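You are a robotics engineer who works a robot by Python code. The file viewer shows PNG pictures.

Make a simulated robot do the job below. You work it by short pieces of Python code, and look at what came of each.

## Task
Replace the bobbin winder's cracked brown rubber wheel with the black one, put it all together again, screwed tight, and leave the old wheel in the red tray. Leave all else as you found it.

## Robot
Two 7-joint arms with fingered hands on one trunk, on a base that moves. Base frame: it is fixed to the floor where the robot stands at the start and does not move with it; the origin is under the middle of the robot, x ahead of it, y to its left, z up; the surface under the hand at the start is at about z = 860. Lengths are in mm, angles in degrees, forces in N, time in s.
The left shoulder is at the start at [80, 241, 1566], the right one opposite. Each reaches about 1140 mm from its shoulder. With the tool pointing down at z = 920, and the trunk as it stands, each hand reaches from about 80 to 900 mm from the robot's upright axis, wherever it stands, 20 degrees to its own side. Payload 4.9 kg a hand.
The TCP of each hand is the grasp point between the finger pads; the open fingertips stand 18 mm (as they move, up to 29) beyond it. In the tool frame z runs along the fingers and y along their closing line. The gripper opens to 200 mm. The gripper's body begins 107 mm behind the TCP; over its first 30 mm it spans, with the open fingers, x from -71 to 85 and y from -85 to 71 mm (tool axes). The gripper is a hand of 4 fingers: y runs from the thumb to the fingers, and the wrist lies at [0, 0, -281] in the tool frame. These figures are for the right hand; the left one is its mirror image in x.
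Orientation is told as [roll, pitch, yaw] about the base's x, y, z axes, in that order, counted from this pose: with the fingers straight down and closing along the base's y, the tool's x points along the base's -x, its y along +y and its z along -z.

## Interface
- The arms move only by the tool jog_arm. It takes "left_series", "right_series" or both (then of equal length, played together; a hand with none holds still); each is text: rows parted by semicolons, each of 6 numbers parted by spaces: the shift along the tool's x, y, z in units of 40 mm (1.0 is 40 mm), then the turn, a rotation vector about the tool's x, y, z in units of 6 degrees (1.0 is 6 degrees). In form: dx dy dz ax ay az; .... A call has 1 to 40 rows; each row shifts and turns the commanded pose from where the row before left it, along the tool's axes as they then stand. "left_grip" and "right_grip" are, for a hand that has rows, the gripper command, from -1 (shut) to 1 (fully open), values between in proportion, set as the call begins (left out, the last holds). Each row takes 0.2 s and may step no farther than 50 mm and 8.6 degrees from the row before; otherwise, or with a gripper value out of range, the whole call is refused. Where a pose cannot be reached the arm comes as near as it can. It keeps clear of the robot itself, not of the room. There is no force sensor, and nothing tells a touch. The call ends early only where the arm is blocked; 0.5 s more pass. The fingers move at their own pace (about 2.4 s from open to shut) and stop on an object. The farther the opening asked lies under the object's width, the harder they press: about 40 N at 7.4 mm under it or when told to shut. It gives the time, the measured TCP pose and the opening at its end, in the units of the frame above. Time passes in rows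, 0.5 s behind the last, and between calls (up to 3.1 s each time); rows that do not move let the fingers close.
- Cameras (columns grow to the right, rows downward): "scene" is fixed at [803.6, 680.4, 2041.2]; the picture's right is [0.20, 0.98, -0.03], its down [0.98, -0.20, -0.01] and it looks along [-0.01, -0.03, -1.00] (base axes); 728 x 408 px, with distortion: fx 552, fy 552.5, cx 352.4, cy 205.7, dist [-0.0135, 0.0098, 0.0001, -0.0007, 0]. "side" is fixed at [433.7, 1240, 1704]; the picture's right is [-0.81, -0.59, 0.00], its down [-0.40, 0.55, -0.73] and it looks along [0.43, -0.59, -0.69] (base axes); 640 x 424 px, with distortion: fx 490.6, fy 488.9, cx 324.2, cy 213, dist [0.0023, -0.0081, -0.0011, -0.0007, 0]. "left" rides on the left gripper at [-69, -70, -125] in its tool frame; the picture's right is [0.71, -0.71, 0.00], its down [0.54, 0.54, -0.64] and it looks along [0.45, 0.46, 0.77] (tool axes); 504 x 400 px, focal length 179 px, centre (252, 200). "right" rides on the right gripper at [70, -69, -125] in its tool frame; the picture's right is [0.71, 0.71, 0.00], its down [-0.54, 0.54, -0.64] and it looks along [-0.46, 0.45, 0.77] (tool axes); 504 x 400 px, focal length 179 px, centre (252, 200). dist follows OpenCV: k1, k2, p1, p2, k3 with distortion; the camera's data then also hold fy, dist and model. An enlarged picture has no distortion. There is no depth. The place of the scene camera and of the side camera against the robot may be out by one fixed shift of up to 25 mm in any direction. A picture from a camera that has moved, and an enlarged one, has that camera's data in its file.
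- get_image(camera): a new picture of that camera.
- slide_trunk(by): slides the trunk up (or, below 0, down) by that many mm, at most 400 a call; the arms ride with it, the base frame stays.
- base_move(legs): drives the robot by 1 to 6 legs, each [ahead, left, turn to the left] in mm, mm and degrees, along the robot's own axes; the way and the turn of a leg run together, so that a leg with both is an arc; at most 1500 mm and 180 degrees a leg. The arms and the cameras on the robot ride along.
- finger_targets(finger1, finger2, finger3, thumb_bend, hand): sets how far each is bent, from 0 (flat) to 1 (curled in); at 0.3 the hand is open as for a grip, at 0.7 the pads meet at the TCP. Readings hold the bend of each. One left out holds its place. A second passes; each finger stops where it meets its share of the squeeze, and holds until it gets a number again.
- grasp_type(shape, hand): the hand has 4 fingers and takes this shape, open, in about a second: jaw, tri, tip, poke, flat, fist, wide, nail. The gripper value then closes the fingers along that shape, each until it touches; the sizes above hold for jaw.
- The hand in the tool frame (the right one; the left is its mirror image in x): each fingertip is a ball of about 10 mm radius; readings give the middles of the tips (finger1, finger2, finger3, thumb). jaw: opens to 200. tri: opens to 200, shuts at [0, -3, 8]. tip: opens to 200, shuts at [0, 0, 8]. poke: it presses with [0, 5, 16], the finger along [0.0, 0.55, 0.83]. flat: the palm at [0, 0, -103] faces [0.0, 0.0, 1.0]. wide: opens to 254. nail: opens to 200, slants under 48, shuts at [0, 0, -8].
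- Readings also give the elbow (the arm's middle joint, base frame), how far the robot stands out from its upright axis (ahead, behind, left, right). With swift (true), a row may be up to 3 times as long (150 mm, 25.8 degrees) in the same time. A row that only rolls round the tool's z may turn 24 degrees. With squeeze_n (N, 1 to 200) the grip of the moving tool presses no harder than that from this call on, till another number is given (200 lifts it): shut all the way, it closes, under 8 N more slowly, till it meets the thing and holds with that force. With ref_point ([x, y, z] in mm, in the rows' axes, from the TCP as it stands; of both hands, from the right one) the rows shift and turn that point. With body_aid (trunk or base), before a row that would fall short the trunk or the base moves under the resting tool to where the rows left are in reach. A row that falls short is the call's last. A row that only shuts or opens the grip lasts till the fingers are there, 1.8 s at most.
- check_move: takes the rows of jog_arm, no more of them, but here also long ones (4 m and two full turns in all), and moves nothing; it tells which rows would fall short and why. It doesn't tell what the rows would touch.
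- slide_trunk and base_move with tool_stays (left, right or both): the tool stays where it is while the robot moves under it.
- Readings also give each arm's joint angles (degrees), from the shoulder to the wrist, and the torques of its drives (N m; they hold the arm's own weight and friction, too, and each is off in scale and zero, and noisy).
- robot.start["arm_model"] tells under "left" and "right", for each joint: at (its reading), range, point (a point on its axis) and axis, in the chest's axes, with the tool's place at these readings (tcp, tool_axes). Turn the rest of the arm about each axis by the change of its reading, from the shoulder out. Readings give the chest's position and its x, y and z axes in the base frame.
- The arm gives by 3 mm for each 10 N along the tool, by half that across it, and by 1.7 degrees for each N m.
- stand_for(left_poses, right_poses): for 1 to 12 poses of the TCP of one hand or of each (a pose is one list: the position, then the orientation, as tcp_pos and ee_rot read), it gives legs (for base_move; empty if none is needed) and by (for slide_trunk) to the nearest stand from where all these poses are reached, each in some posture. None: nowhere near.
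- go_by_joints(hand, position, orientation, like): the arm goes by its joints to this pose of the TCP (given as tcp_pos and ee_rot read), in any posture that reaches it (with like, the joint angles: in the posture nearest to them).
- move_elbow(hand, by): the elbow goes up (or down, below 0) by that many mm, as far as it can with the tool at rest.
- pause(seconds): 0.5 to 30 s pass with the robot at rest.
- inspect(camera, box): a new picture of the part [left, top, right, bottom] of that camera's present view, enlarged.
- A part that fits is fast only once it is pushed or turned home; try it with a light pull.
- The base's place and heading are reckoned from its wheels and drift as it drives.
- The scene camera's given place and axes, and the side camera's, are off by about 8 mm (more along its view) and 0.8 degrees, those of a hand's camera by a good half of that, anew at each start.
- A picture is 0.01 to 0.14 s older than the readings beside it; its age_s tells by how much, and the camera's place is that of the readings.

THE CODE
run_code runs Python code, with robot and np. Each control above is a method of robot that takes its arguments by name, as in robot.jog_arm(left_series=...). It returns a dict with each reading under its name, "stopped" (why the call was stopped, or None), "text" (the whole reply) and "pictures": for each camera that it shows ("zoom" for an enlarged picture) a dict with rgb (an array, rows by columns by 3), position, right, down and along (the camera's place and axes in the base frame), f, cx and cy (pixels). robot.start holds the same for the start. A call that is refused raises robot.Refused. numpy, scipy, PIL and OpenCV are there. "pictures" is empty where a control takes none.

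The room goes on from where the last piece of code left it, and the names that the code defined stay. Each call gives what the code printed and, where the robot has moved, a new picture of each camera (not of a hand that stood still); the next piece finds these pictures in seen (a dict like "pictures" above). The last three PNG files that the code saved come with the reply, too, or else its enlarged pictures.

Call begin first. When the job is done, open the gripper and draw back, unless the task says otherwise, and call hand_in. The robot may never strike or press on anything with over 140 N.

Request:
begin()

```text
The code runs in /workdir/runs/start0.
time: 0.0
left_tcp_pos: [585.1, 454.2, 1001.5]
left_ee_rot: [-0.2, 0.2, 0.0]
left_finger_gap: 199.8
left_shape: jaw
left_bend: [0.3, 0.3, 0.3, 0.3]
left_fingertips: [[-109.5, -0.6, 7.8], [-0.2, 110.8, 7.7], [109.7, 0.2, 7.9], [-0.6, -109.9, 8.5]]
left_joint angles: [9.4, 15.2, 16.3, 101.1, -4.6, -115.4, 62.9]
left_joint torques: [-1.42, 21.92, -1.02, 11.87, -0.01, -0.28, -0.04]
left_elbow: [228.5, 277.5, 1144.9]
right_tcp_pos: [665.9, -130.8, 1023.0]
right_ee_rot: [0.0, 0.2, 0.1]
right_finger_gap: 199.8
right_shape: jaw
right_bend: [0.3, 0.3, 0.3, 0.3]
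right_fingertips: [[109.1, -0.3, 8.5], [-0.3, 109.5, 7.7], [-108.4, 0.2, 8.3], [-0.3, -110.2, 7.1]]
right_joint angles: [-18.9, 21.5, 10.7, 94.6, -4.3, -115.5, -82.9]
right_joint torques: [-0.67, 21.27, -0.96, 14.87, 0.06, 0.0, 0.26]
right_elbow: [272.5, -184.1, 1165.5]
trunk travel left (down, up): [-584.0, 256.0]
robot x, y, heading: [-1.9, 1.3, 0.0]
stands out: [785.0, 300.0, 575.0, 339.0]
chest position: [5.4, 1.9, 1565.3]
chest axes: [[1.0, 0.0, -0.0039], [0.0, 1.0, -0.001], [0.0039, 0.001, 1.0]]
at 0 s; pictures: scene, right, left, side
```

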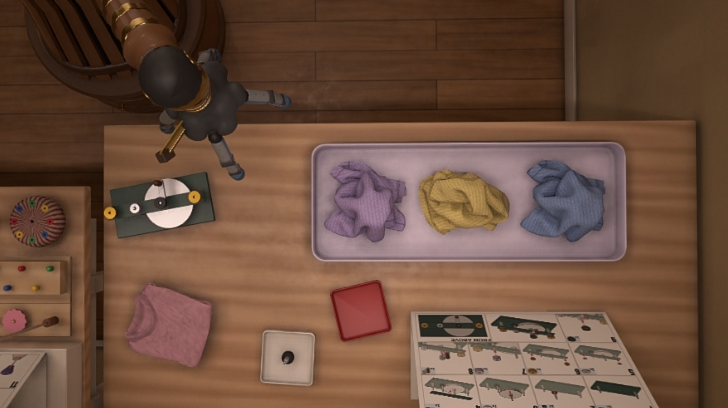

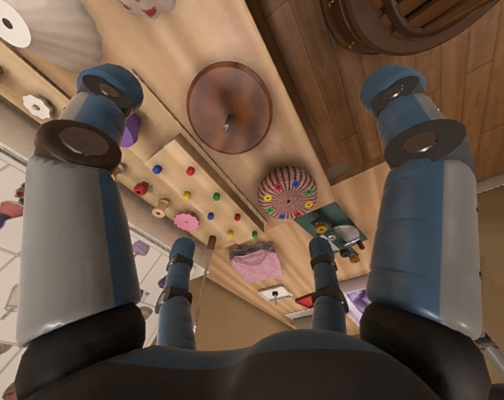

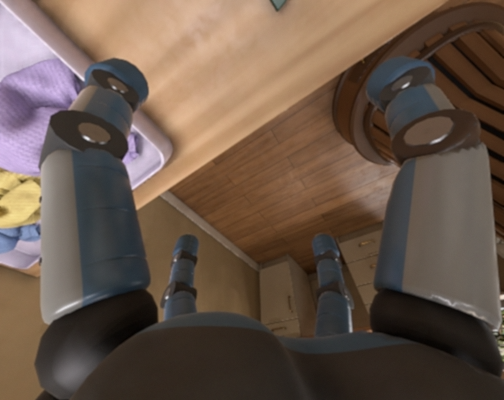

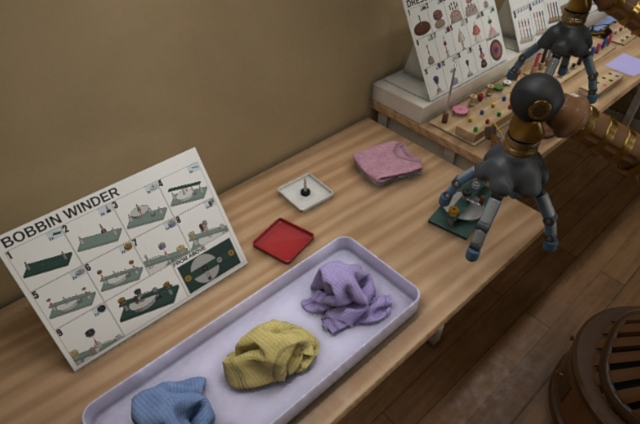

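```python
from PIL import Image
def zoom(cam, box, name=None):
    r = robot.inspect(camera=cam, box=box)
    p = r['pictures']['zoom']
    if name: Image.fromarray(p['rgb']).save(name)
    return p
p=zoom('side',[0,140,260,380],'a.png'); print(p['rgb'].shape, {k:v for k,v in p.items() if k!='rgb'})
p=zoom('scene',[95,155,225,255],'b.png'); print(p['rgb'].shape)
p=zoom('scene',[245,270,405,400],'c.png')
print(robot.start.keys())
print(robot.start['arm_model'])
```

```text
(422, 640, 3) {'position': array([ 433.7, 1240. , 1704. ]), 'right': array([-0.8082, -0.5889,  0.    ]), 'down': array([-0.4035,  0.5538, -0.7283]), 'along': array([ 0.4289, -0.5886, -0.6853]), 'f': 859.0, 'cx': 572.2, 'cy': 128.1, 'age_s': 0.119}
(409, 728, 3)
dict_keys(['stopped', 'text', 'time', 'left_tcp_pos', 'left_ee_rot', 'left_finger_gap', 'left_shape', 'left_bend', 'left_fingertips', 'left_joint angles', 'left_joint torques', 'left_elbow', 'right_tcp_pos', 'right_ee_rot', 'right_finger_gap', 'right_shape', 'right_bend', 'right_fingertips', 'right_joint angles', 'right_joint torques', 'right_elbow', 'trunk travel left (down, up)', 'robot x, y, heading', 'stands out', 'chest position', 'chest axes', 'pictures', 'arm_model'])
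{'left': {'at': [9.37, 15.16, 16.32, 101.05, -4.58, -115.4, 62.87], 'range': [[-107.0, 107.0], [-66.0, 124.0], [-147.0, 147.0], [2.0, 147.0], [-164.0, 164.0], [-115.0, 115.0], [-172.0, 172.0]], 'point': [[73.4, 239.3, 111.0], [73.8, 239.4, 0.7], [109.0, 245.3, -128.7], [226.8, 276.6, -419.9], [350.1, 336.1, -399.7], [575.0, 451.6, -277.6], [575.4, 451.7, -347.6]], 'axis': [[-0.0039, -0.001, 1.0], [0.1628, -0.9867, -0.0003], [-0.2618, -0.0435, 0.9641], [0.4235, -0.9028, 0.0743], [-0.8009, -0.4115, -0.4349], [0.456, -0.89, 0.0023], [-0.0069, -0.0009, 1.0]], 'slides': [False, False, False, False, False, False, False], 'tcp': [576.9, 451.9, -558.3], 'tool_axes': [[-1.0, 0.0001, -0.0069], [0.0, 1.0, 0.0009], [0.0069, 0.0009, -1.0]]}, 'right': {'at': [-18.89, 21.47, 10.65, 94.56, -4.31, -115.46, -82.92], 'range': [[-107.0, 107.0], [-66.0, 124.0], [-147.0, 147.0], [2.0, 147.0], [-164.0, 164.0], [-115.0, 115.0], [-172.0, 172.0]], 'point': [[73.4, -242.5, 110.5], [73.8, -242.4, 0.2], [120.8, -226.4, -124.4], [268.6, -184.0, -400.3], [404.0, -164.0, -379.8], [654.7, -132.9, -257.4], [655.2, -132.8, -327.4]], 'axis': [[0.0039, 0.001, -1.0], [0.3238, -0.9461, 0.0004], [0.3499, 0.1194, -0.9291], [0.1557, -0.9855, -0.068], [0.893, 0.1111, 0.4361], [0.1235, -0.9923, -0.0003], [0.0068, 0.0011, -1.0]], 'slides': [False, False, False, False, False, False, False], 'tcp': [656.6, -132.5, -538.1], 'tool_axes': [[-1.0, -0.0002, -0.0068], [-0.0002, 1.0, 0.0011], [0.0068, 0.0011, -1.0]]}}
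at 0 s; pictures: a.png, b.png, c.png
```

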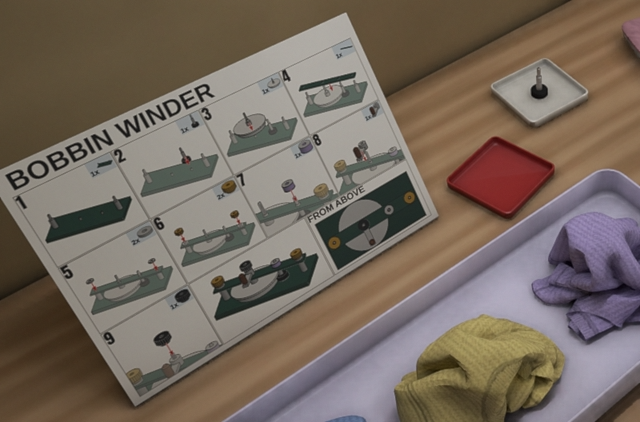

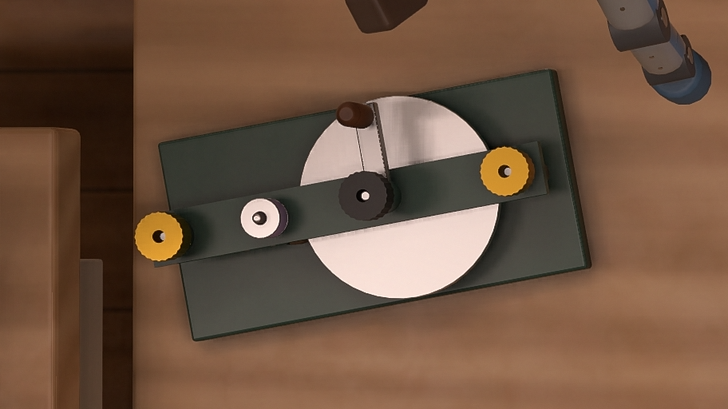

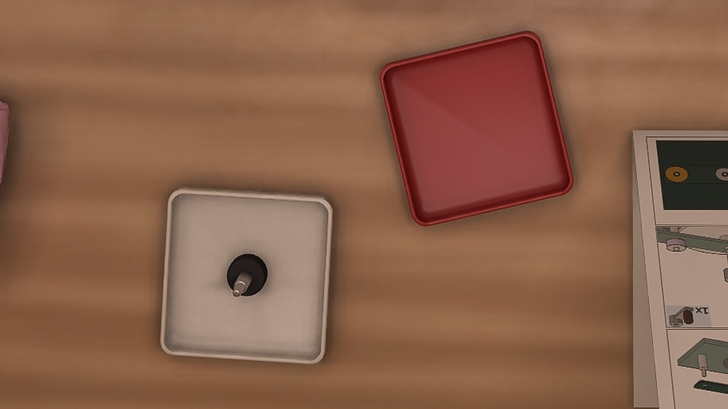

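```python
def zoomup(cam, box, name, s=1.6):
    p=zoom(cam,box)
    im=Image.fromarray(p['rgb']); im=im.resize((int(im.width*s),int(im.height*s)),Image.LANCZOS); im.save(name); return p
zoomup('side',[10,215,130,295],'a.png')
zoomup('side',[110,165,230,245],'b.png')
zoomup('side',[30,260,160,345],'c.png')
```

```text
at 0 s; pictures: a.png, b.png, c.png
```

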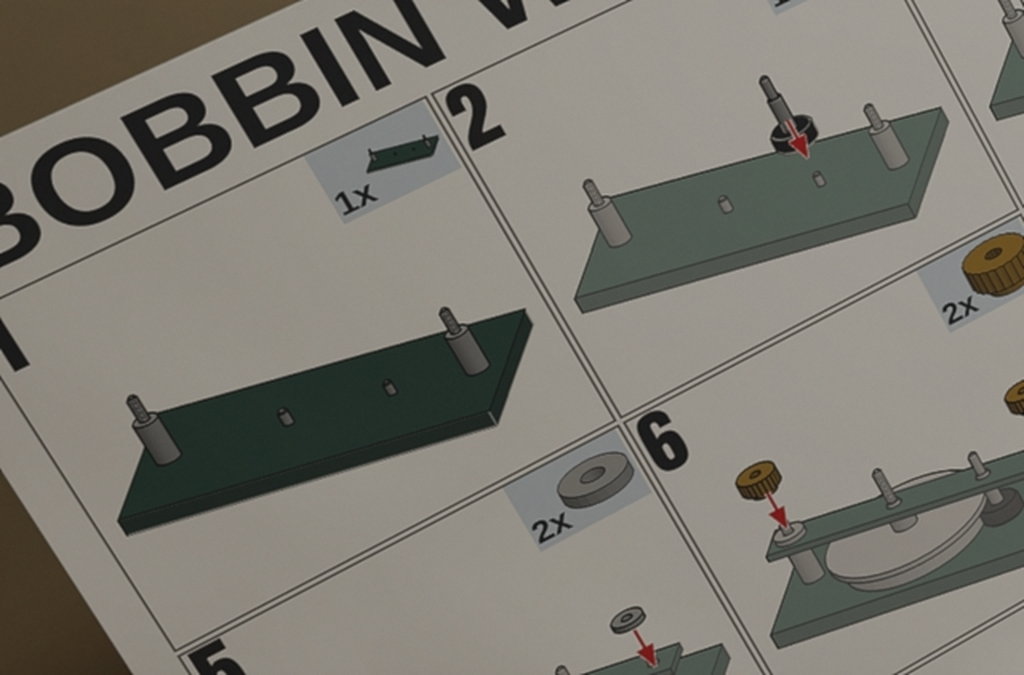

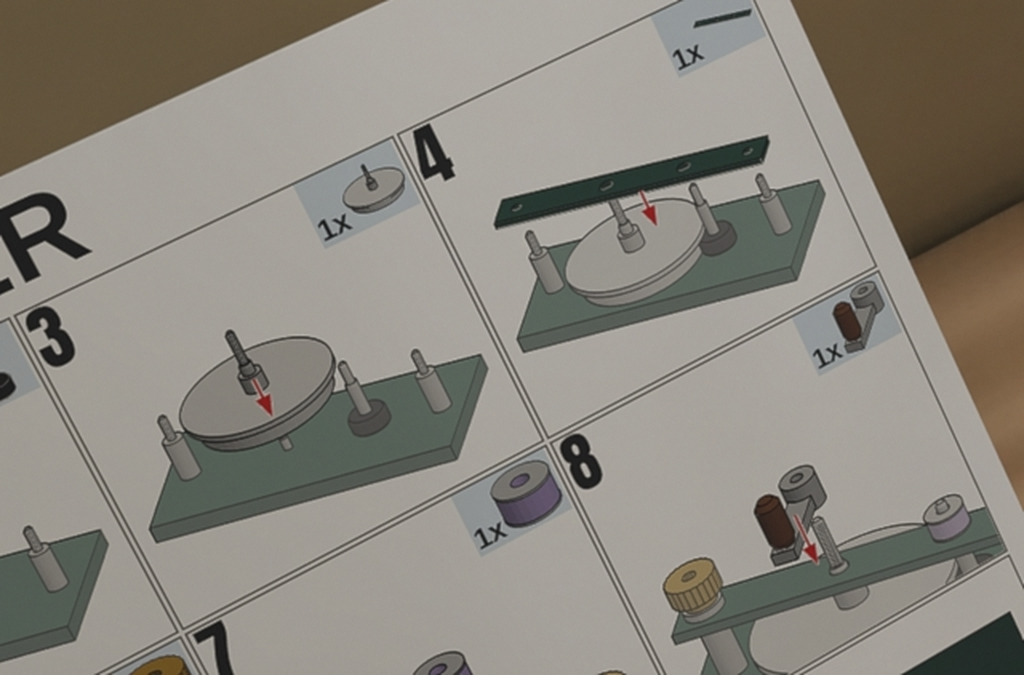

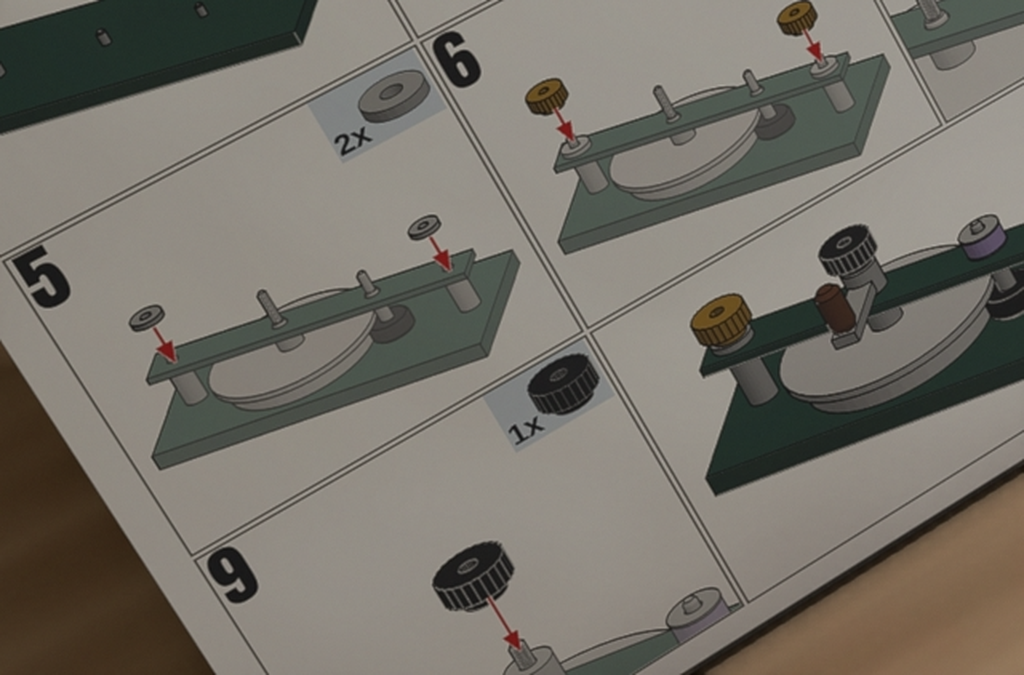

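```python
zoomup('side',[135,210,250,290],'a.png')
zoomup('side',[50,300,160,375],'b.png')
zoomup('side',[110,240,240,330],'c.png')
```

```text
at 0 s; pictures: a.png, b.png, c.png
```

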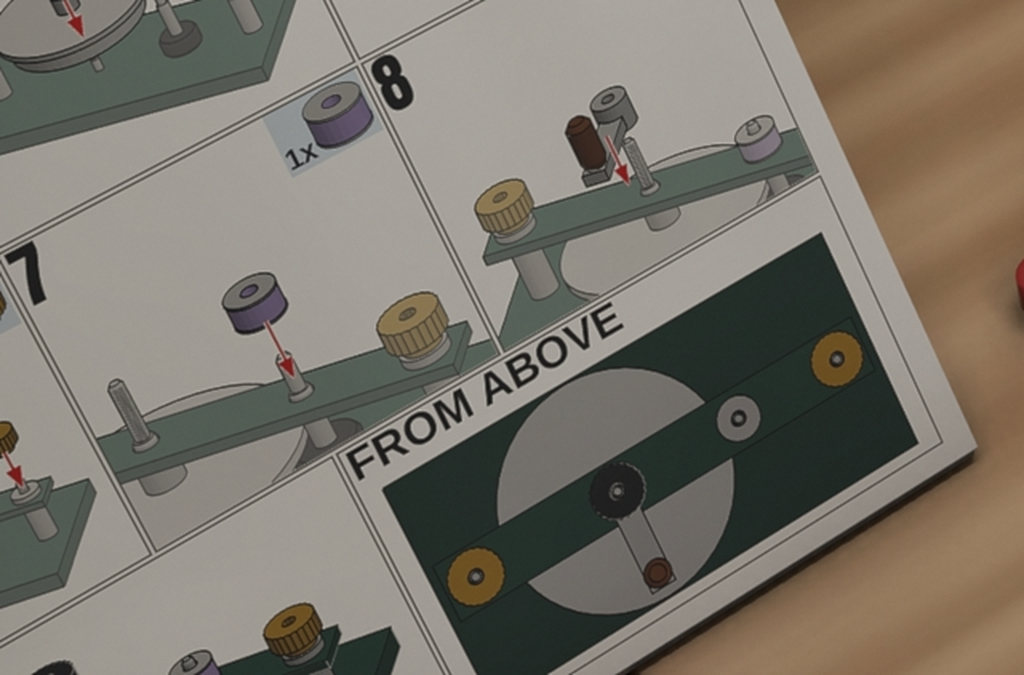

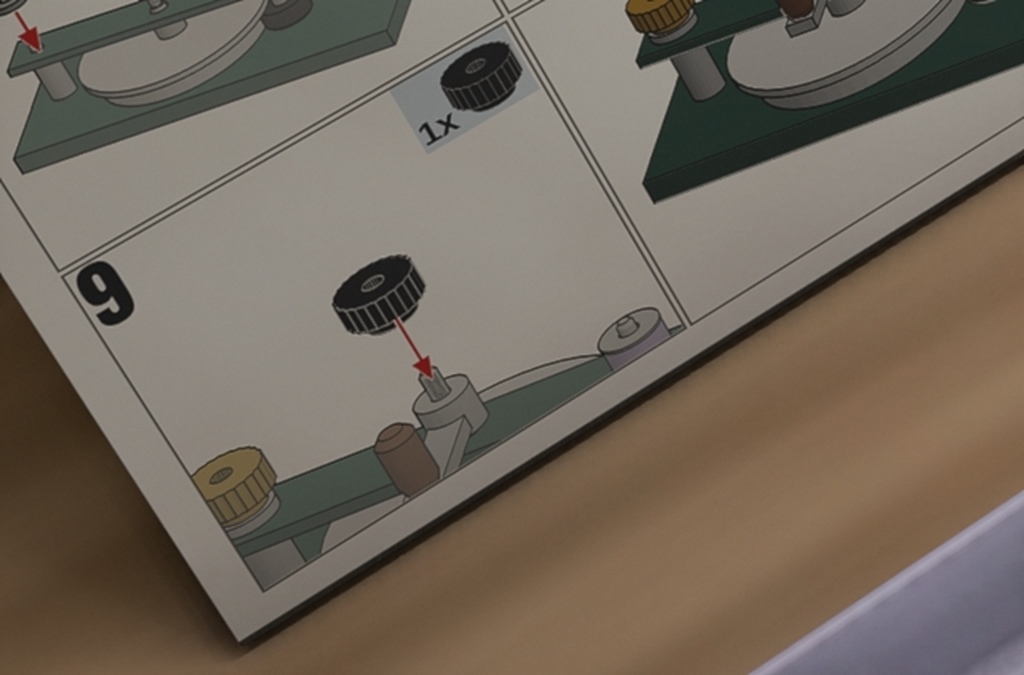

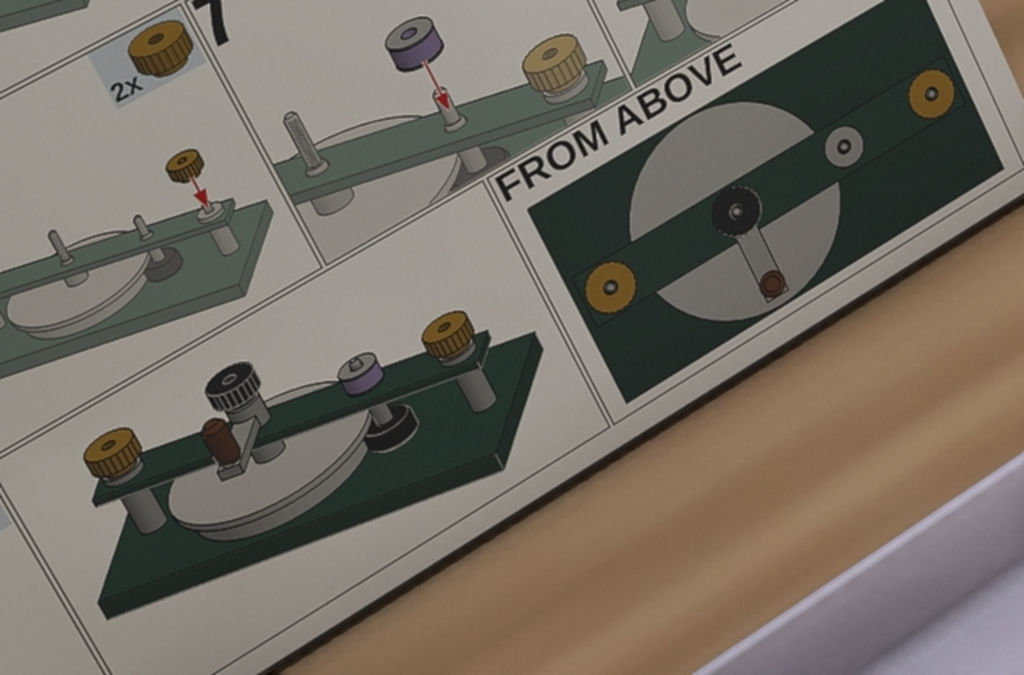

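```python
import time, cv2, pickle
from scipy.spatial.transform import Rotation as Rot
from scipy.optimize import least_squares
np.set_printoptions(precision=2, suppress=True, linewidth=160)
R0=np.diag([-1.,1,-1])
def R_of(rpy): return Rot.from_euler('xyz',rpy,degrees=True).as_matrix()@R0
def rpy_of(R): return Rot.from_matrix(R@R0.T).as_euler('xyz',degrees=True)
def ray(p,uv):
    u,v=uv
    if 'dist' in p and p.get('dist') is not None:
        K=np.array([[p['f'],0,p['cx']],[0,p.get('fy',p['f']),p['cy']],[0,0,1.]])
        x,y=cv2.undistortPoints(np.array([[[u,v]]],float),K,np.array(p['dist'],float))[0,0]
    else:
        x,y=(u-p['cx'])/p['f'],(v-p['cy'])/p['f']
    d=x*np.array(p['right'])+y*np.array(p['down'])+np.array(p['along'])
    return np.array(p['position'],float), d/np.linalg.norm(d)
def onz(p,uv,z):
    o,d=ray(p,uv); return o+d*(z-o[2])/d[2]
S=robot.start['pictures']
for k in S: print(k,{a:b for a,b in S[k].items() if a!='rgb'})
for n,uv in dict(winder=(162,203),white=(287,357),red=(361,310),c1=(104,126),c2=(695,121),tray=(312,143),tray2=(312,262),shirt=(212,305),shirt2=(148,283)).items():
    print(n,onz(S['scene'],uv,860))
for n,uv in dict(white=(305,193),red=(283,241)).items():
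    print(n,onz(S['side'],uv,860))
print(robot.start['text'])
zoomup('side',[410,150,520,260],'a.png')
zoomup('right',[290,190,380,280],'b.png')
zoomup('side',[270,165,340,220],'c.png')
```

```text
scene {'position': array([ 803.6,  680.4, 2041.2]), 'right': array([ 0.2 ,  0.98, -0.03]), 'down': array([ 0.98, -0.2 , -0.01]), 'along': array([-0.01, -0.03, -1.  ]), 'f': 552.0, 'cx': 352.4, 'cy': 205.7, 'fy': 552.5, 'dist': array([-0.01,  0.01,  0.  , -0.  ,  0.  ]), 'model': 'radial', 'age_s': 0.103}
right {'position': array([ 595.3, -200. , 1146.9]), 'right': array([-0.71,  0.71, -0.  ]), 'down': array([0.54, 0.54, 0.64]), 'along': array([ 0.46,  0.45, -0.77]), 'f': 179.4, 'cx': 252.0, 'cy': 200.0, 'age_s': 0.113}
left {'position': array([ 655.8,  384.9, 1127. ]), 'right': array([-0.71, -0.71,  0.  ]), 'down': array([-0.54,  0.54,  0.64]), 'along': array([-0.45,  0.45, -0.77]), 'f': 179.4, 'cx': 252.0, 'cy': 200.0, 'age_s': 0.105}
side {'position': array([ 433.7, 1240. , 1704. ]), 'right': array([-0.81, -0.59,  0.  ]), 'down': array([-0.4 ,  0.55, -0.73]), 'along': array([ 0.43, -0.59, -0.69]), 'f': 490.6, 'cx': 324.2, 'cy': 213.0, 'fy': 488.9, 'dist': array([ 0.  , -0.01, -0.  , -0.  ,  0.  ]), 'model': 'radial', 'age_s': 0.119}
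winder [702.73 246.38 860.  ]
white [1080.46  447.1   860.  ]
red [1012.42  622.9   860.  ]
c1 [513.31 154.12 860.  ]
c2 [ 759.03 1395.63  860.  ]
tray [641.32 590.77 860.  ]
tray2 [891.34 540.23 860.  ]
shirt [939.8  309.95 860.  ]
shirt2 [866.24 182.26 860.  ]
white [1047.89  482.66  860.  ]
red [983.56 650.92 860.  ]
time: 0.0
left_tcp_pos: [585.1, 454.2, 1001.5]
left_ee_rot: [-0.2, 0.2, 0.0]
left_finger_gap: 199.8
left_shape: jaw
left_bend: [0.3, 0.3, 0.3, 0.3]
left_fingertips: [[-109.5, -0.6, 7.8], [-0.2, 110.8, 7.7], [109.7, 0.2, 7.9], [-0.6, -109.9, 8.5]]
left_joint angles: [9.4, 15.2, 16.3, 101.1, -4.6, -115.4, 62.9]
left_joint torques: [-1.42, 21.92, -1.02, 11.87, -0.01, -0.28, -0.04]
left_elbow: [228.5, 277.5, 1144.9]
right_tcp_pos: [665.9, -130.8, 1023.0]
right_ee_rot: [0.0, 0.2, 0.1]
right_finger_gap: 199.8
right_shape: jaw
right_bend: [0.3, 0.3, 0.3, 0.3]
right_fingertips: [[109.1, -0.3, 8.5], [-0.3, 109.5, 7.7], [-108.4, 0.2, 8.3], [-0.3, -110.2, 7.1]]
right_joint angles: [-18.9, 21.5, 10.7, 94.6, -4.3, -115.5, -82.9]
right_joint torques: [-0.67, 21.27, -0.96, 14.87, 0.06, 0.0, 0.26]
right_elbow: [272.5, -184.1, 1165.5]
trunk travel left (down, up): [-584.0, 256.0]
robot x, y, heading: [-1.9, 1.3, 0.0]
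stands out: [785.0, 300.0, 575.0, 339.0]
chest position: [5.4, 1.9, 1565.3]
chest axes: [[1.0, 0.0, -0.0039], [0.0, 1.0, -0.001], [0.0039, 0.001, 1.0]]
at 0 s; pictures: a.png, b.png, c.png
```

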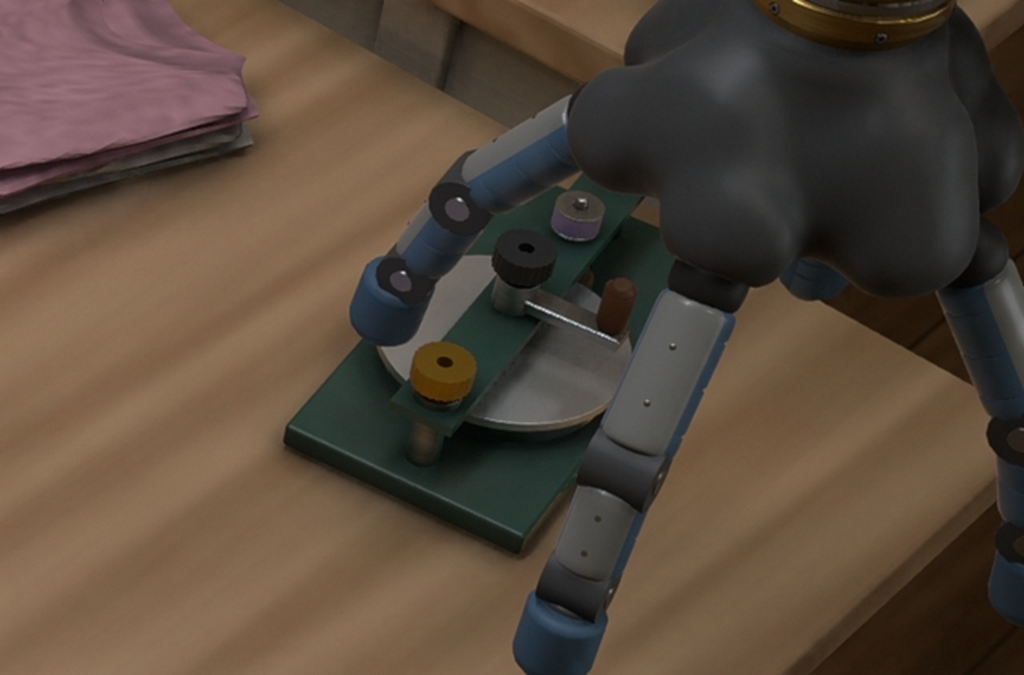

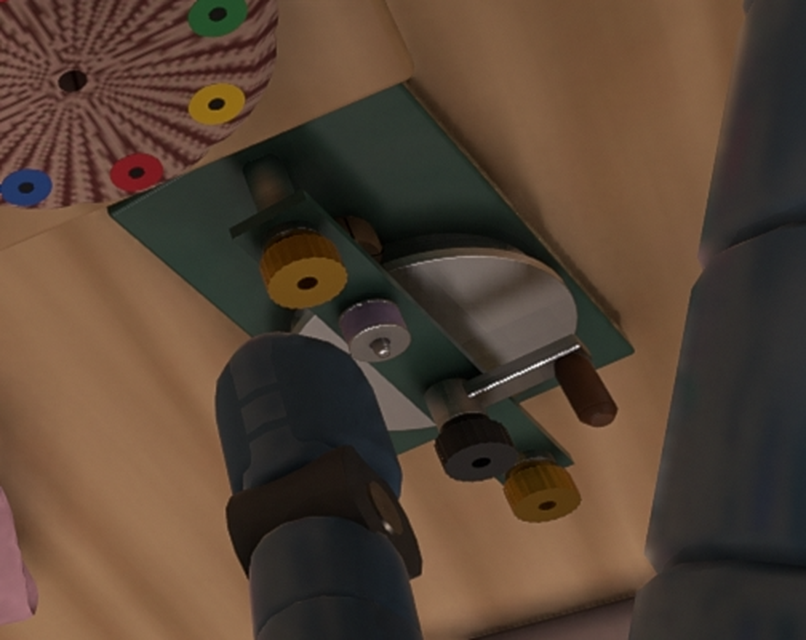

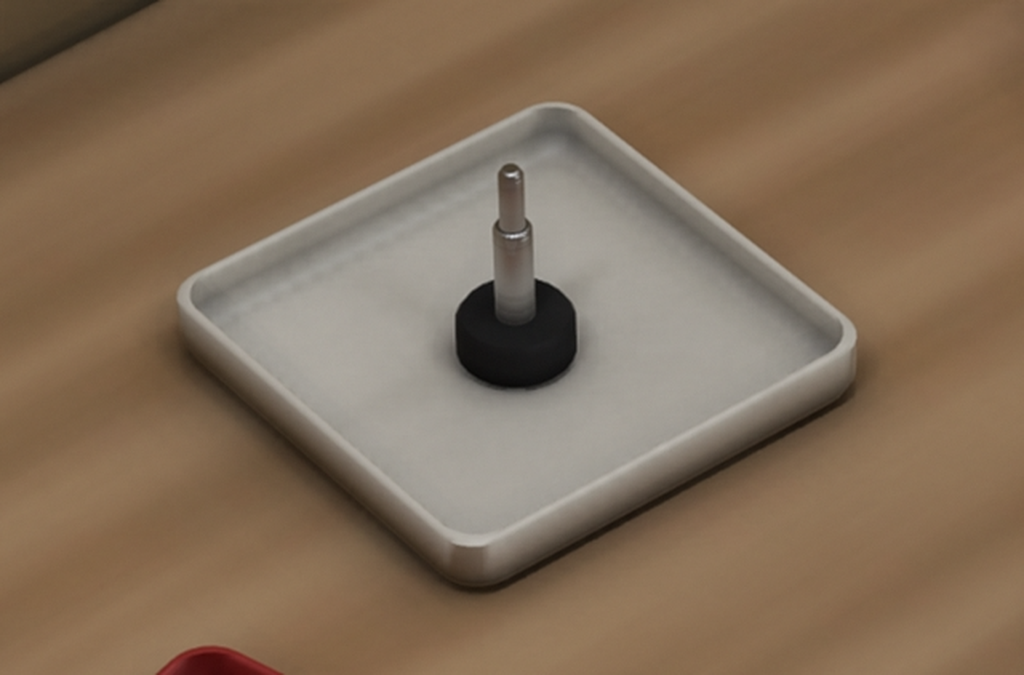

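```python
def show(r,hands=('left','right')):
    print('t',r['time'],'stopped',r['stopped'])
    for h in hands:
        print(h,r[h+'_tcp_pos'],r[h+'_ee_rot'],'gap',r[h+'_finger_gap'],'J',r[h+'_joint angles'],'elb',r[h+'_elbow'])
r=robot.slide_trunk(by=170); show(r); print(r['text'])
print(robot.stand_for(left_poses=[[1070,460,880,0,0,0],[715,265,930,0,0,0]],right_poses=[[715,265,930,0,0,0]])['text'])
zoomup('side',[380,0,640,170],'a.png')
```

```text
t 2.7 stopped None
left [584.6, 455.0, 1171.0] [-0.2, 0.2, 0.0] gap 199.8 J [9.2, 15.2, 16.6, 101.0, -4.6, -115.5, 62.8] elb [230.3, 277.0, 1313.9]
right [665.2, -131.2, 1193.0] [-0.1, 0.2, 0.1] gap 199.8 J [-18.7, 21.5, 10.3, 94.6, -4.2, -115.5, -82.8] elb [274.1, -184.3, 1333.6]
time: 2.7
left_tcp_pos: [584.6, 455.0, 1171.0]
left_ee_rot: [-0.2, 0.2, 0.0]
left_finger_gap: 199.8
left_shape: jaw
left_bend: [0.3, 0.3, 0.3, 0.3]
left_fingertips: [[-109.5, -0.6, 7.8], [-0.2, 110.8, 7.7], [109.7, 0.2, 7.9], [-0.6, -109.9, 8.5]]
left_joint angles: [9.2, 15.2, 16.6, 101.0, -4.6, -115.5, 62.8]
left_joint torques: [-0.76, 21.6, -0.92, 12.02, 0.03, -0.43, -0.12]
left_elbow: [230.3, 277.0, 1313.9]
right_tcp_pos: [665.2, -131.2, 1193.0]
right_ee_rot: [-0.1, 0.2, 0.1]
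right_finger_gap: 199.8
right_shape: jaw
right_bend: [0.3, 0.3, 0.3, 0.3]
right_fingertips: [[109.1, -0.3, 8.5], [-0.3, 109.5, 7.7], [-108.4, 0.2, 8.3], [-0.3, -110.2, 7.1]]
right_joint angles: [-18.7, 21.5, 10.3, 94.6, -4.2, -115.5, -82.8]
right_joint torques: [-0.65, 21.33, -1.09, 15.18, 0.07, -0.1, 0.19]
right_elbow: [274.1, -184.3, 1333.6]
trunk travel left (down, up): [-754.0, 86.0]
robot x, y, heading: [-1.9, 1.3, 0.0]
stands out: [785.0, 300.0, 575.0, 338.0]
chest position: [6.2, 1.4, 1733.9]
chest axes: [[1.0, 0.0, -0.0041], [0.0, 1.0, -0.001], [0.0041, 0.001, 1.0]]
legs: [[375.0, 150.0, 0.0]]
by: -300.0
at 3 s; pictures: scene, right, left, side, a.png
```

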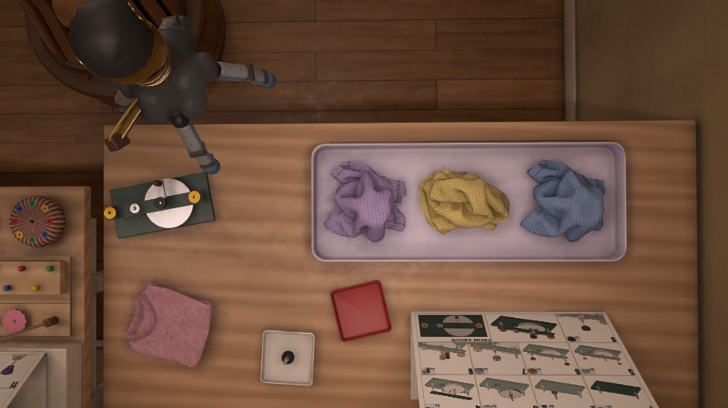

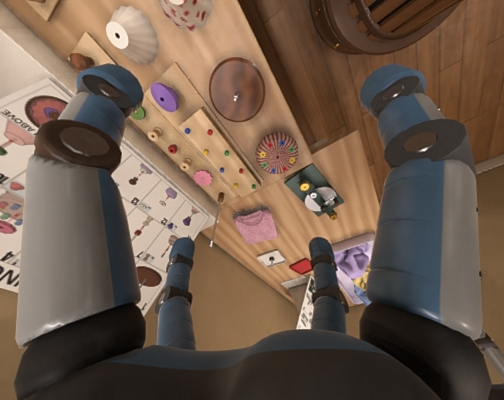

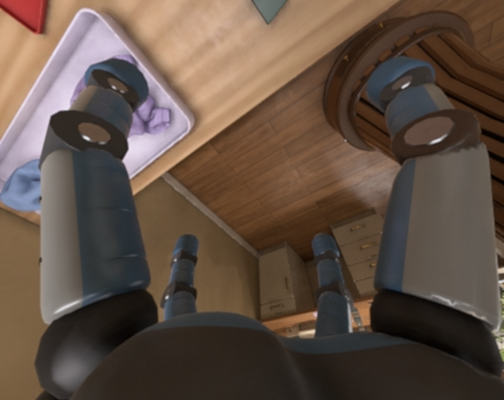

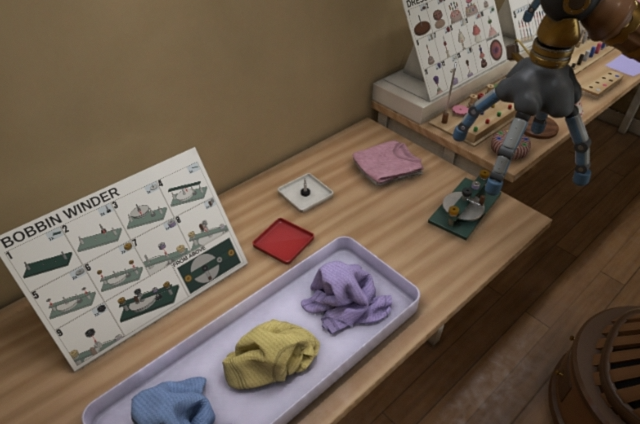

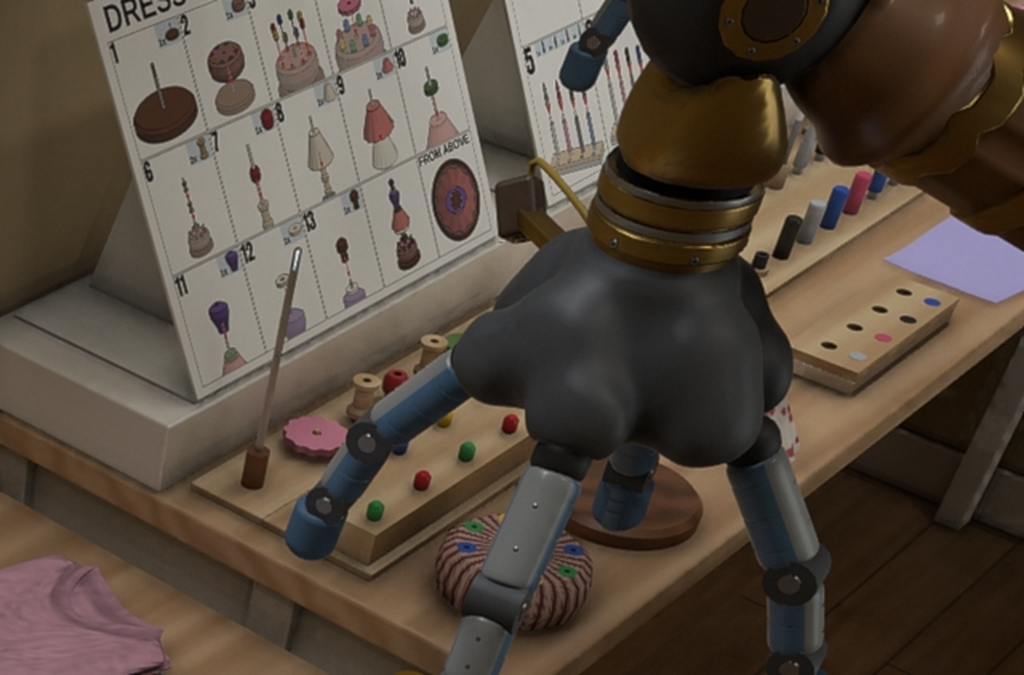

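```python
def tri(obs):
    A=np.zeros((3,3));b=np.zeros(3)
    rs=[ray(p,uv) for p,uv in obs]
    for o,d in rs:
        M=np.eye(3)-np.outer(d,d);A+=M;b+=M@o
    X=np.linalg.solve(A,b)
    return X,[round(float(np.linalg.norm(np.cross(X-o,d))),2) for o,d in rs]
print('corner',tri([(seen['scene'],(104,126)),(seen['side'],(551,222)),(seen['right'],(357,130))]))
print('corner',tri([(seen['scene'],(104,126)),(seen['side'],(551,222))]))
r=robot.base_move(legs=[[0,340,0],[170,0,0],[0,0,-8]]); show(r); print(r['robot x, y, heading'],r['stands out'])
```

```text
corner (array([500.54, 131.17, 797.11]), [5.11, 6.01, 7.6])
corner (array([495.52, 121.13, 785.26]), [0.61, 0.61])
t 7.5 stopped None
left [804.8, 717.0, 1172.0] [-0.1, 0.1, -7.4] gap 199.8 J [9.2, 15.2, 16.6, 101.1, -4.6, -115.6, 62.8] elb [432.5, 582.3, 1314.3]
right [809.7, 126.8, 1192.7] [-0.2, 0.0, -7.4] gap 199.8 J [-18.7, 21.4, 10.3, 94.7, -4.2, -115.6, -82.8] elb [413.0, 122.7, 1333.0]
[167.4, 338.1, -7.5] [784.0, 300.0, 576.0, 336.0]
at 7 s; pictures: scene, right, left, side
```

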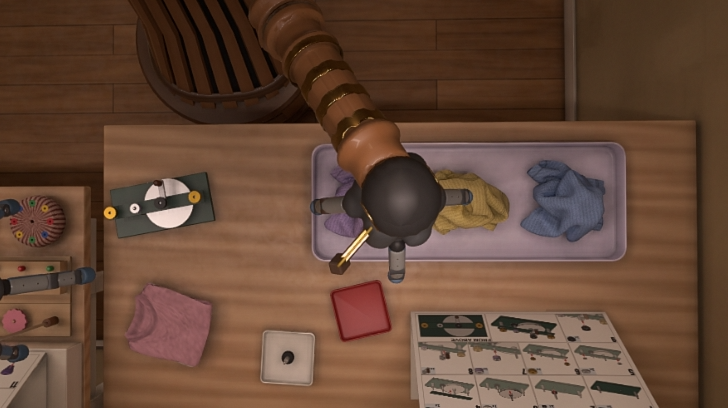

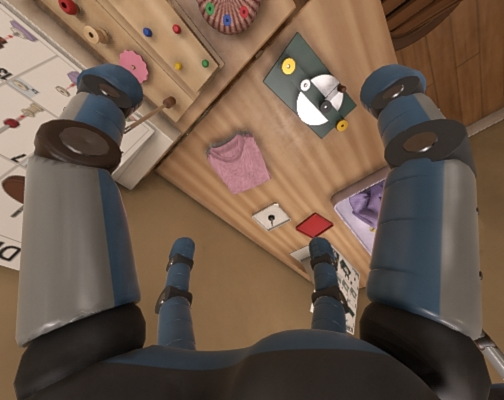

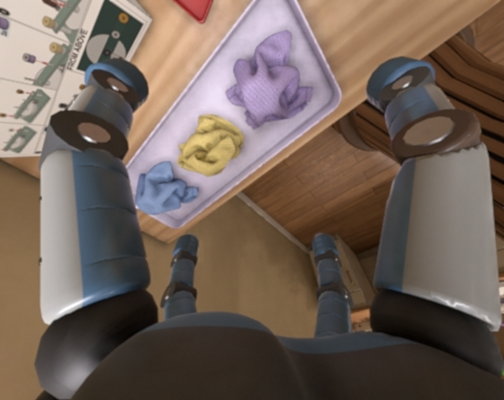

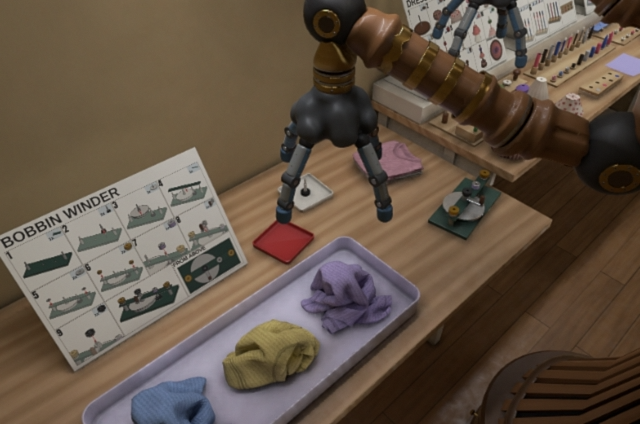

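```python
r=robot.base_move(legs=[[45,0,0]]); show(r); print(r['robot x, y, heading'],r['stands out'])
r=robot.jog_arm(left_series='0 0 0 0 0 0',right_series='0 0 0 0 0 0'); show(r); print(r['text'][-300:]); print(r['pictures'].keys())
r=robot.jog_arm(left_series='0 0 0 0 0 0',right_series='0 0 0 0 0 0'); show(r)
r=robot.jog_arm(left_series='0 0 1 0 0 0',right_series='0 0 1 0 0 0'); show(r)
r=robot.jog_arm(left_series='0 0 0 0 0 0',right_series='0 0 0 0 0 0'); show(r)
r=robot.pause(seconds=1); show(r)
r=robot.get_image(camera='right'); print(r.keys()); print(r['text'])
```

```text
t 9.1 stopped None
left [855.0, 707.5, 1169.9] [-0.1, 0.4, -7.4] gap 199.8 J [9.2, 15.3, 16.5, 100.9, -4.7, -115.5, 62.8] elb [480.1, 577.7, 1314.7]
right [858.5, 118.9, 1189.5] [-0.1, 0.3, -7.5] gap 199.8 J [-18.7, 21.6, 10.3, 94.4, -4.3, -115.6, -82.8] elb [463.1, 118.1, 1335.5]
[211.1, 333.1, -7.5] [789.0, 300.0, 575.0, 338.0]
t 9.8 stopped None
left [853.8, 707.4, 1170.0] [-0.1, 0.3, -7.4] gap 199.8 J [9.1, 15.3, 16.5, 101.0, -4.7, -115.5, 62.9] elb [480.1, 577.7, 1314.7]
right [857.1, 119.5, 1192.6] [-0.1, 0.2, -7.5] gap 199.8 J [-18.7, 21.6, 10.3, 94.4, -4.3, -115.5, -82.8] elb [461.3, 115.5, 1331.7]
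ow a turn about the tool's z of: [300.0, -90.0]
trunk travel left (down, up): [-753.0, 87.0]
robot x, y, heading: [210.8, 333.2, -7.5]
stands out: [787.0, 300.0, 574.0, 338.0]
chest position: [219.8, 334.8, 1733.5]
chest axes: [[0.9915, -0.13, -0.0047], [0.13, 0.9915, -0.001], [0.0048, 0.0004, 1.0]]
dict_keys([])
t 10.4 stopped None
left [852.5, 708.9, 1170.5] [-0.1, 0.1, -7.4] gap 199.8 J [9.2, 15.3, 16.5, 100.9, -4.7, -115.5, 62.8] elb [480.1, 577.7, 1314.7]
right [854.8, 119.2, 1192.7] [-0.1, 0.2, -7.4] gap 199.8 J [-18.7, 21.6, 10.3, 94.4, -4.3, -115.5, -82.8] elb [461.1, 117.3, 1334.7]
t 11.6 stopped None
left [852.7, 706.0, 1133.2] [-0.1, 0.1, -7.4] gap 199.8 J [8.8, 13.6, 16.7, 97.5, -4.0, -110.5, 63.5] elb [467.0, 576.9, 1307.4]
right [854.3, 116.9, 1151.9] [-0.1, 0.2, -7.5] gap 199.8 J [-18.3, 19.8, 10.2, 91.2, -3.7, -110.5, -82.6] elb [448.2, 115.5, 1327.5]
t 11.9 stopped None
left [852.4, 705.9, 1133.3] [-0.1, 0.1, -7.4] gap 199.8 J [8.8, 13.6, 16.7, 97.5, -4.0, -110.5, 63.5] elb [467.0, 576.9, 1307.4]
right [854.0, 116.9, 1151.8] [-0.1, 0.2, -7.5] gap 199.8 J [-18.3, 19.8, 10.2, 91.1, -3.7, -110.5, -82.6] elb [448.2, 115.5, 1327.5]
t 12.9 stopped None
left [852.5, 706.0, 1133.3] [-0.1, 0.1, -7.4] gap 199.8 J [8.8, 13.6, 16.7, 97.5, -4.0, -110.5, 63.5] elb [467.0, 576.9, 1307.4]
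right [854.1, 117.0, 1151.8] [-0.1, 0.2, -7.5] gap 199.8 J [-18.3, 19.8, 10.2, 91.1, -3.7, -110.5, -82.6] elb [448.2, 115.5, 1327.5]
dict_keys(['stopped', 'text', 'taken', 'pictures'])
taken
at 13 s; pictures: scene, right, left, side
```

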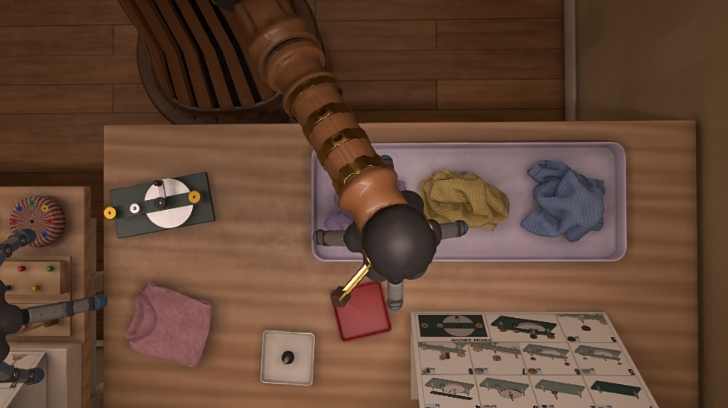

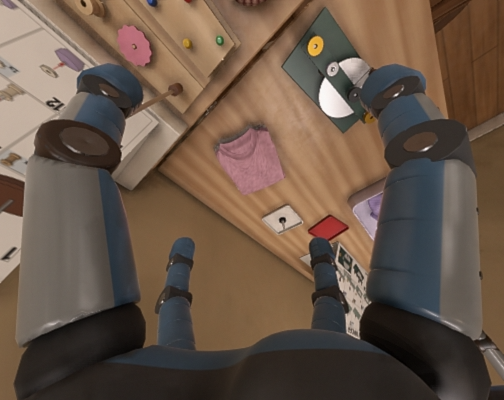

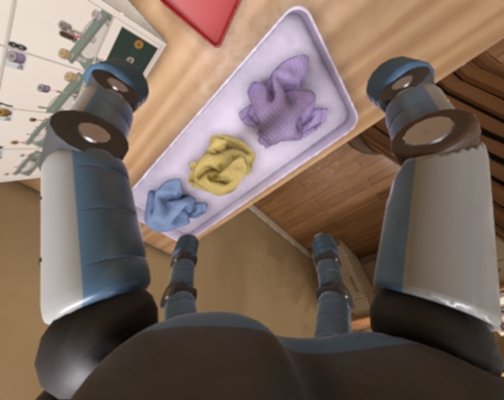

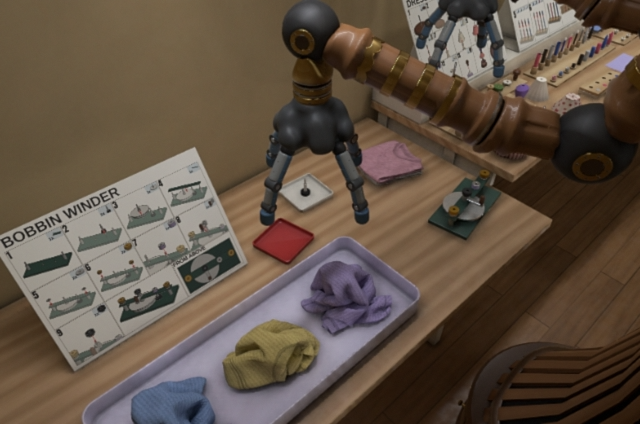

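```python
cmd={'left':[np.array([852.6,707.5,1131.5]),R_of([-0.1,0.1,-7.4])],'right':[np.array([854.5,118.2,1152.2]),R_of([-0.1,0.2,-7.45])]}
LOG=[]; last={}
def mkrows(p,R,way):
    rows=[]
    for p1,R1 in way:
        d=R.T@(p1-p)/40; a=np.degrees(Rot.from_matrix(R.T@R1).as_rotvec())/6
        d=np.round(d,6); a=np.round(a,6)
        rows.append(' '.join('%.6f'%x for x in list(d)+list(a)))
        p=p+R@d*40; R=R@Rot.from_rotvec(np.radians(a*6)).as_matrix()
    return rows,p,R
def interp(p,R,p1,R1,step=30,ang=7,n=None):
    rv=Rot.from_matrix(R.T@R1).as_rotvec()
    if n is None: n=max(1,int(np.ceil(max(np.linalg.norm(p1-p)/step,np.degrees(np.linalg.norm(rv))/ang)-1e-9)))
    return [(p+(p1-p)*k/n, R@Rot.from_rotvec(rv*k/n).as_matrix()) for k in range(1,n+1)]
def play(ways,grips={},**kw):
    global last
    n=max(len(w) for w in ways.values()); first=True
    for i in range(0,n,40):
        args={};new={}
        for h,w in ways.items():
            w=w+[w[-1]]*(n-len(w))
            rows,p,R=mkrows(*cmd[h],w[i:i+40]); args[h+'_series']=';'.join(rows); new[h]=[p,R]
            if first and grips.get(h) is not None: args[h+'_grip']=float(grips[h])
        r=robot.jog_arm(**args,**kw); first=False; last=r
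        for h in new: cmd[h]=new[h]
        for h in new: LOG.append((h,cmd[h][0].copy(),cmd[h][1].copy(),r))
        if r['stopped']:
            print('STOPPED',r['stopped']); show(r); raise RuntimeError('stopped: '+str(r['stopped']))
    return r
def asR(o): 
    o=np.array(o,float); return o if o.shape==(3,3) else R_of(o)
def go(h,p=None,o=None,grip=None,step=30,ang=7,n=None,hold=0,v=True,**kw):
    p0,Rc=cmd[h]; p1=p0 if p is None else np.array(p,float); R1=Rc if o is None else asR(o)
    w=interp(p0,Rc,p1,R1,step,ang,n); w+= [w[-1]]*hold
    r=play({h:w},{h:grip},**kw)
    if v: rep(h,r)
    return r
def rel(h,d,**kw): return go(h,cmd[h][0]+np.array(d,float),**kw)
def rep(h,r=None):
    r=r or last
    e=np.array(r[h+'_tcp_pos'])-cmd[h][0]; a=np.degrees(Rot.from_matrix(R_of(r[h+'_ee_rot'])@cmd[h][1].T).as_rotvec())
    print(h[0],'cmd',cmd[h][0].round(1),rpy_of(cmd[h][1]).round(1),'err',e.round(1),a.round(1),'gap',r[h+'_finger_gap'],'J',r[h+'_joint angles'])
def chk(h,p,o):
    rows,_,_=mkrows(*cmd[h],[(np.array(p,float),asR(o))]); return robot.check_move(**{h+'_series':';'.join(rows)})['text']
print(last.keys() if last else '', r.keys())
print(chk('right',[700,230,1030],[0,0,0]))
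go('right',[740,220,1152],[0,0,0]); go('right',[700,230,1030],[0,0,0]); print(last['text'])
```

```text
dict_keys(['stopped', 'text', 'taken', 'pictures'])
every row is in reach
right fingertips at the last pose, as now bent (base frame): [[591.0, 229.0, 1023.0], [700.0, 338.0, 1023.0], [809.0, 229.0, 1023.0], [700.0, 119.0, 1023.0]]
r cmd [ 740.  220. 1152.] [-0. -0. -0.] err [0.5 0.4 0.1] [-0.2 -0.1 -0.2] gap 199.8 J [-27.1, 7.7, 4.1, 107.2, -0.9, -114.6, -74.7]
r cmd [ 700.  230. 1030.] [-0. -0. -0.] err [-0.6 -0.2  1.3] [-0.2  0.1 -0.3] gap 199.8 J [-28.0, 0.4, 2.3, 98.7, -0.2, -99.0, -71.6]
time: 15.9
left_tcp_pos: [851.1, 706.6, 1133.3]
left_ee_rot: [-0.1, 0.1, -7.4]
left_finger_gap: 199.8
left_shape: jaw
left_bend: [0.3, 0.3, 0.3, 0.3]
left_fingertips: [[-109.5, -0.6, 7.8], [-0.2, 110.8, 7.7], [109.7, 0.2, 7.9], [-0.6, -109.9, 8.5]]
left_joint angles: [8.8, 13.7, 16.7, 97.3, -4.1, -110.4, 63.5]
left_joint torques: [-0.49, 22.35, -0.26, 11.41, -0.06, -0.19, -0.09]
left_elbow: [467.0, 576.9, 1307.4]
right_tcp_pos: [699.4, 229.8, 1031.3]
right_ee_rot: [-0.2, 0.1, -0.3]
right_finger_gap: 199.8
right_shape: jaw
right_bend: [0.3, 0.3, 0.3, 0.3]
right_fingertips: [[109.1, -0.3, 8.5], [-0.3, 109.5, 7.7], [-108.4, 0.2, 8.3], [-0.3, -110.2, 7.1]]
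right_joint angles: [-28.0, 0.4, 2.3, 98.7, -0.2, -99.0, -71.6]
right_joint torques: [-0.68, 13.0, 0.16, 15.19, 0.14, 0.06, 0.21]
right_elbow: [302.8, 97.9, 1288.8]
right joints allow a turn about the tool's z of: [240.0, -100.0]
trunk travel left (down, up): [-753.0, 87.0]
robot x, y, heading: [210.7, 333.2, -7.5]
stands out: [706.0, 300.0, 573.0, 345.0]
chest position: [217.9, 335.9, 1736.1]
chest axes: [[0.9915, -0.1299, -0.0029], [0.1299, 0.9915, -0.0009], [0.003, 0.0005, 1.0]]
at 16 s; pictures: scene, right, side
```

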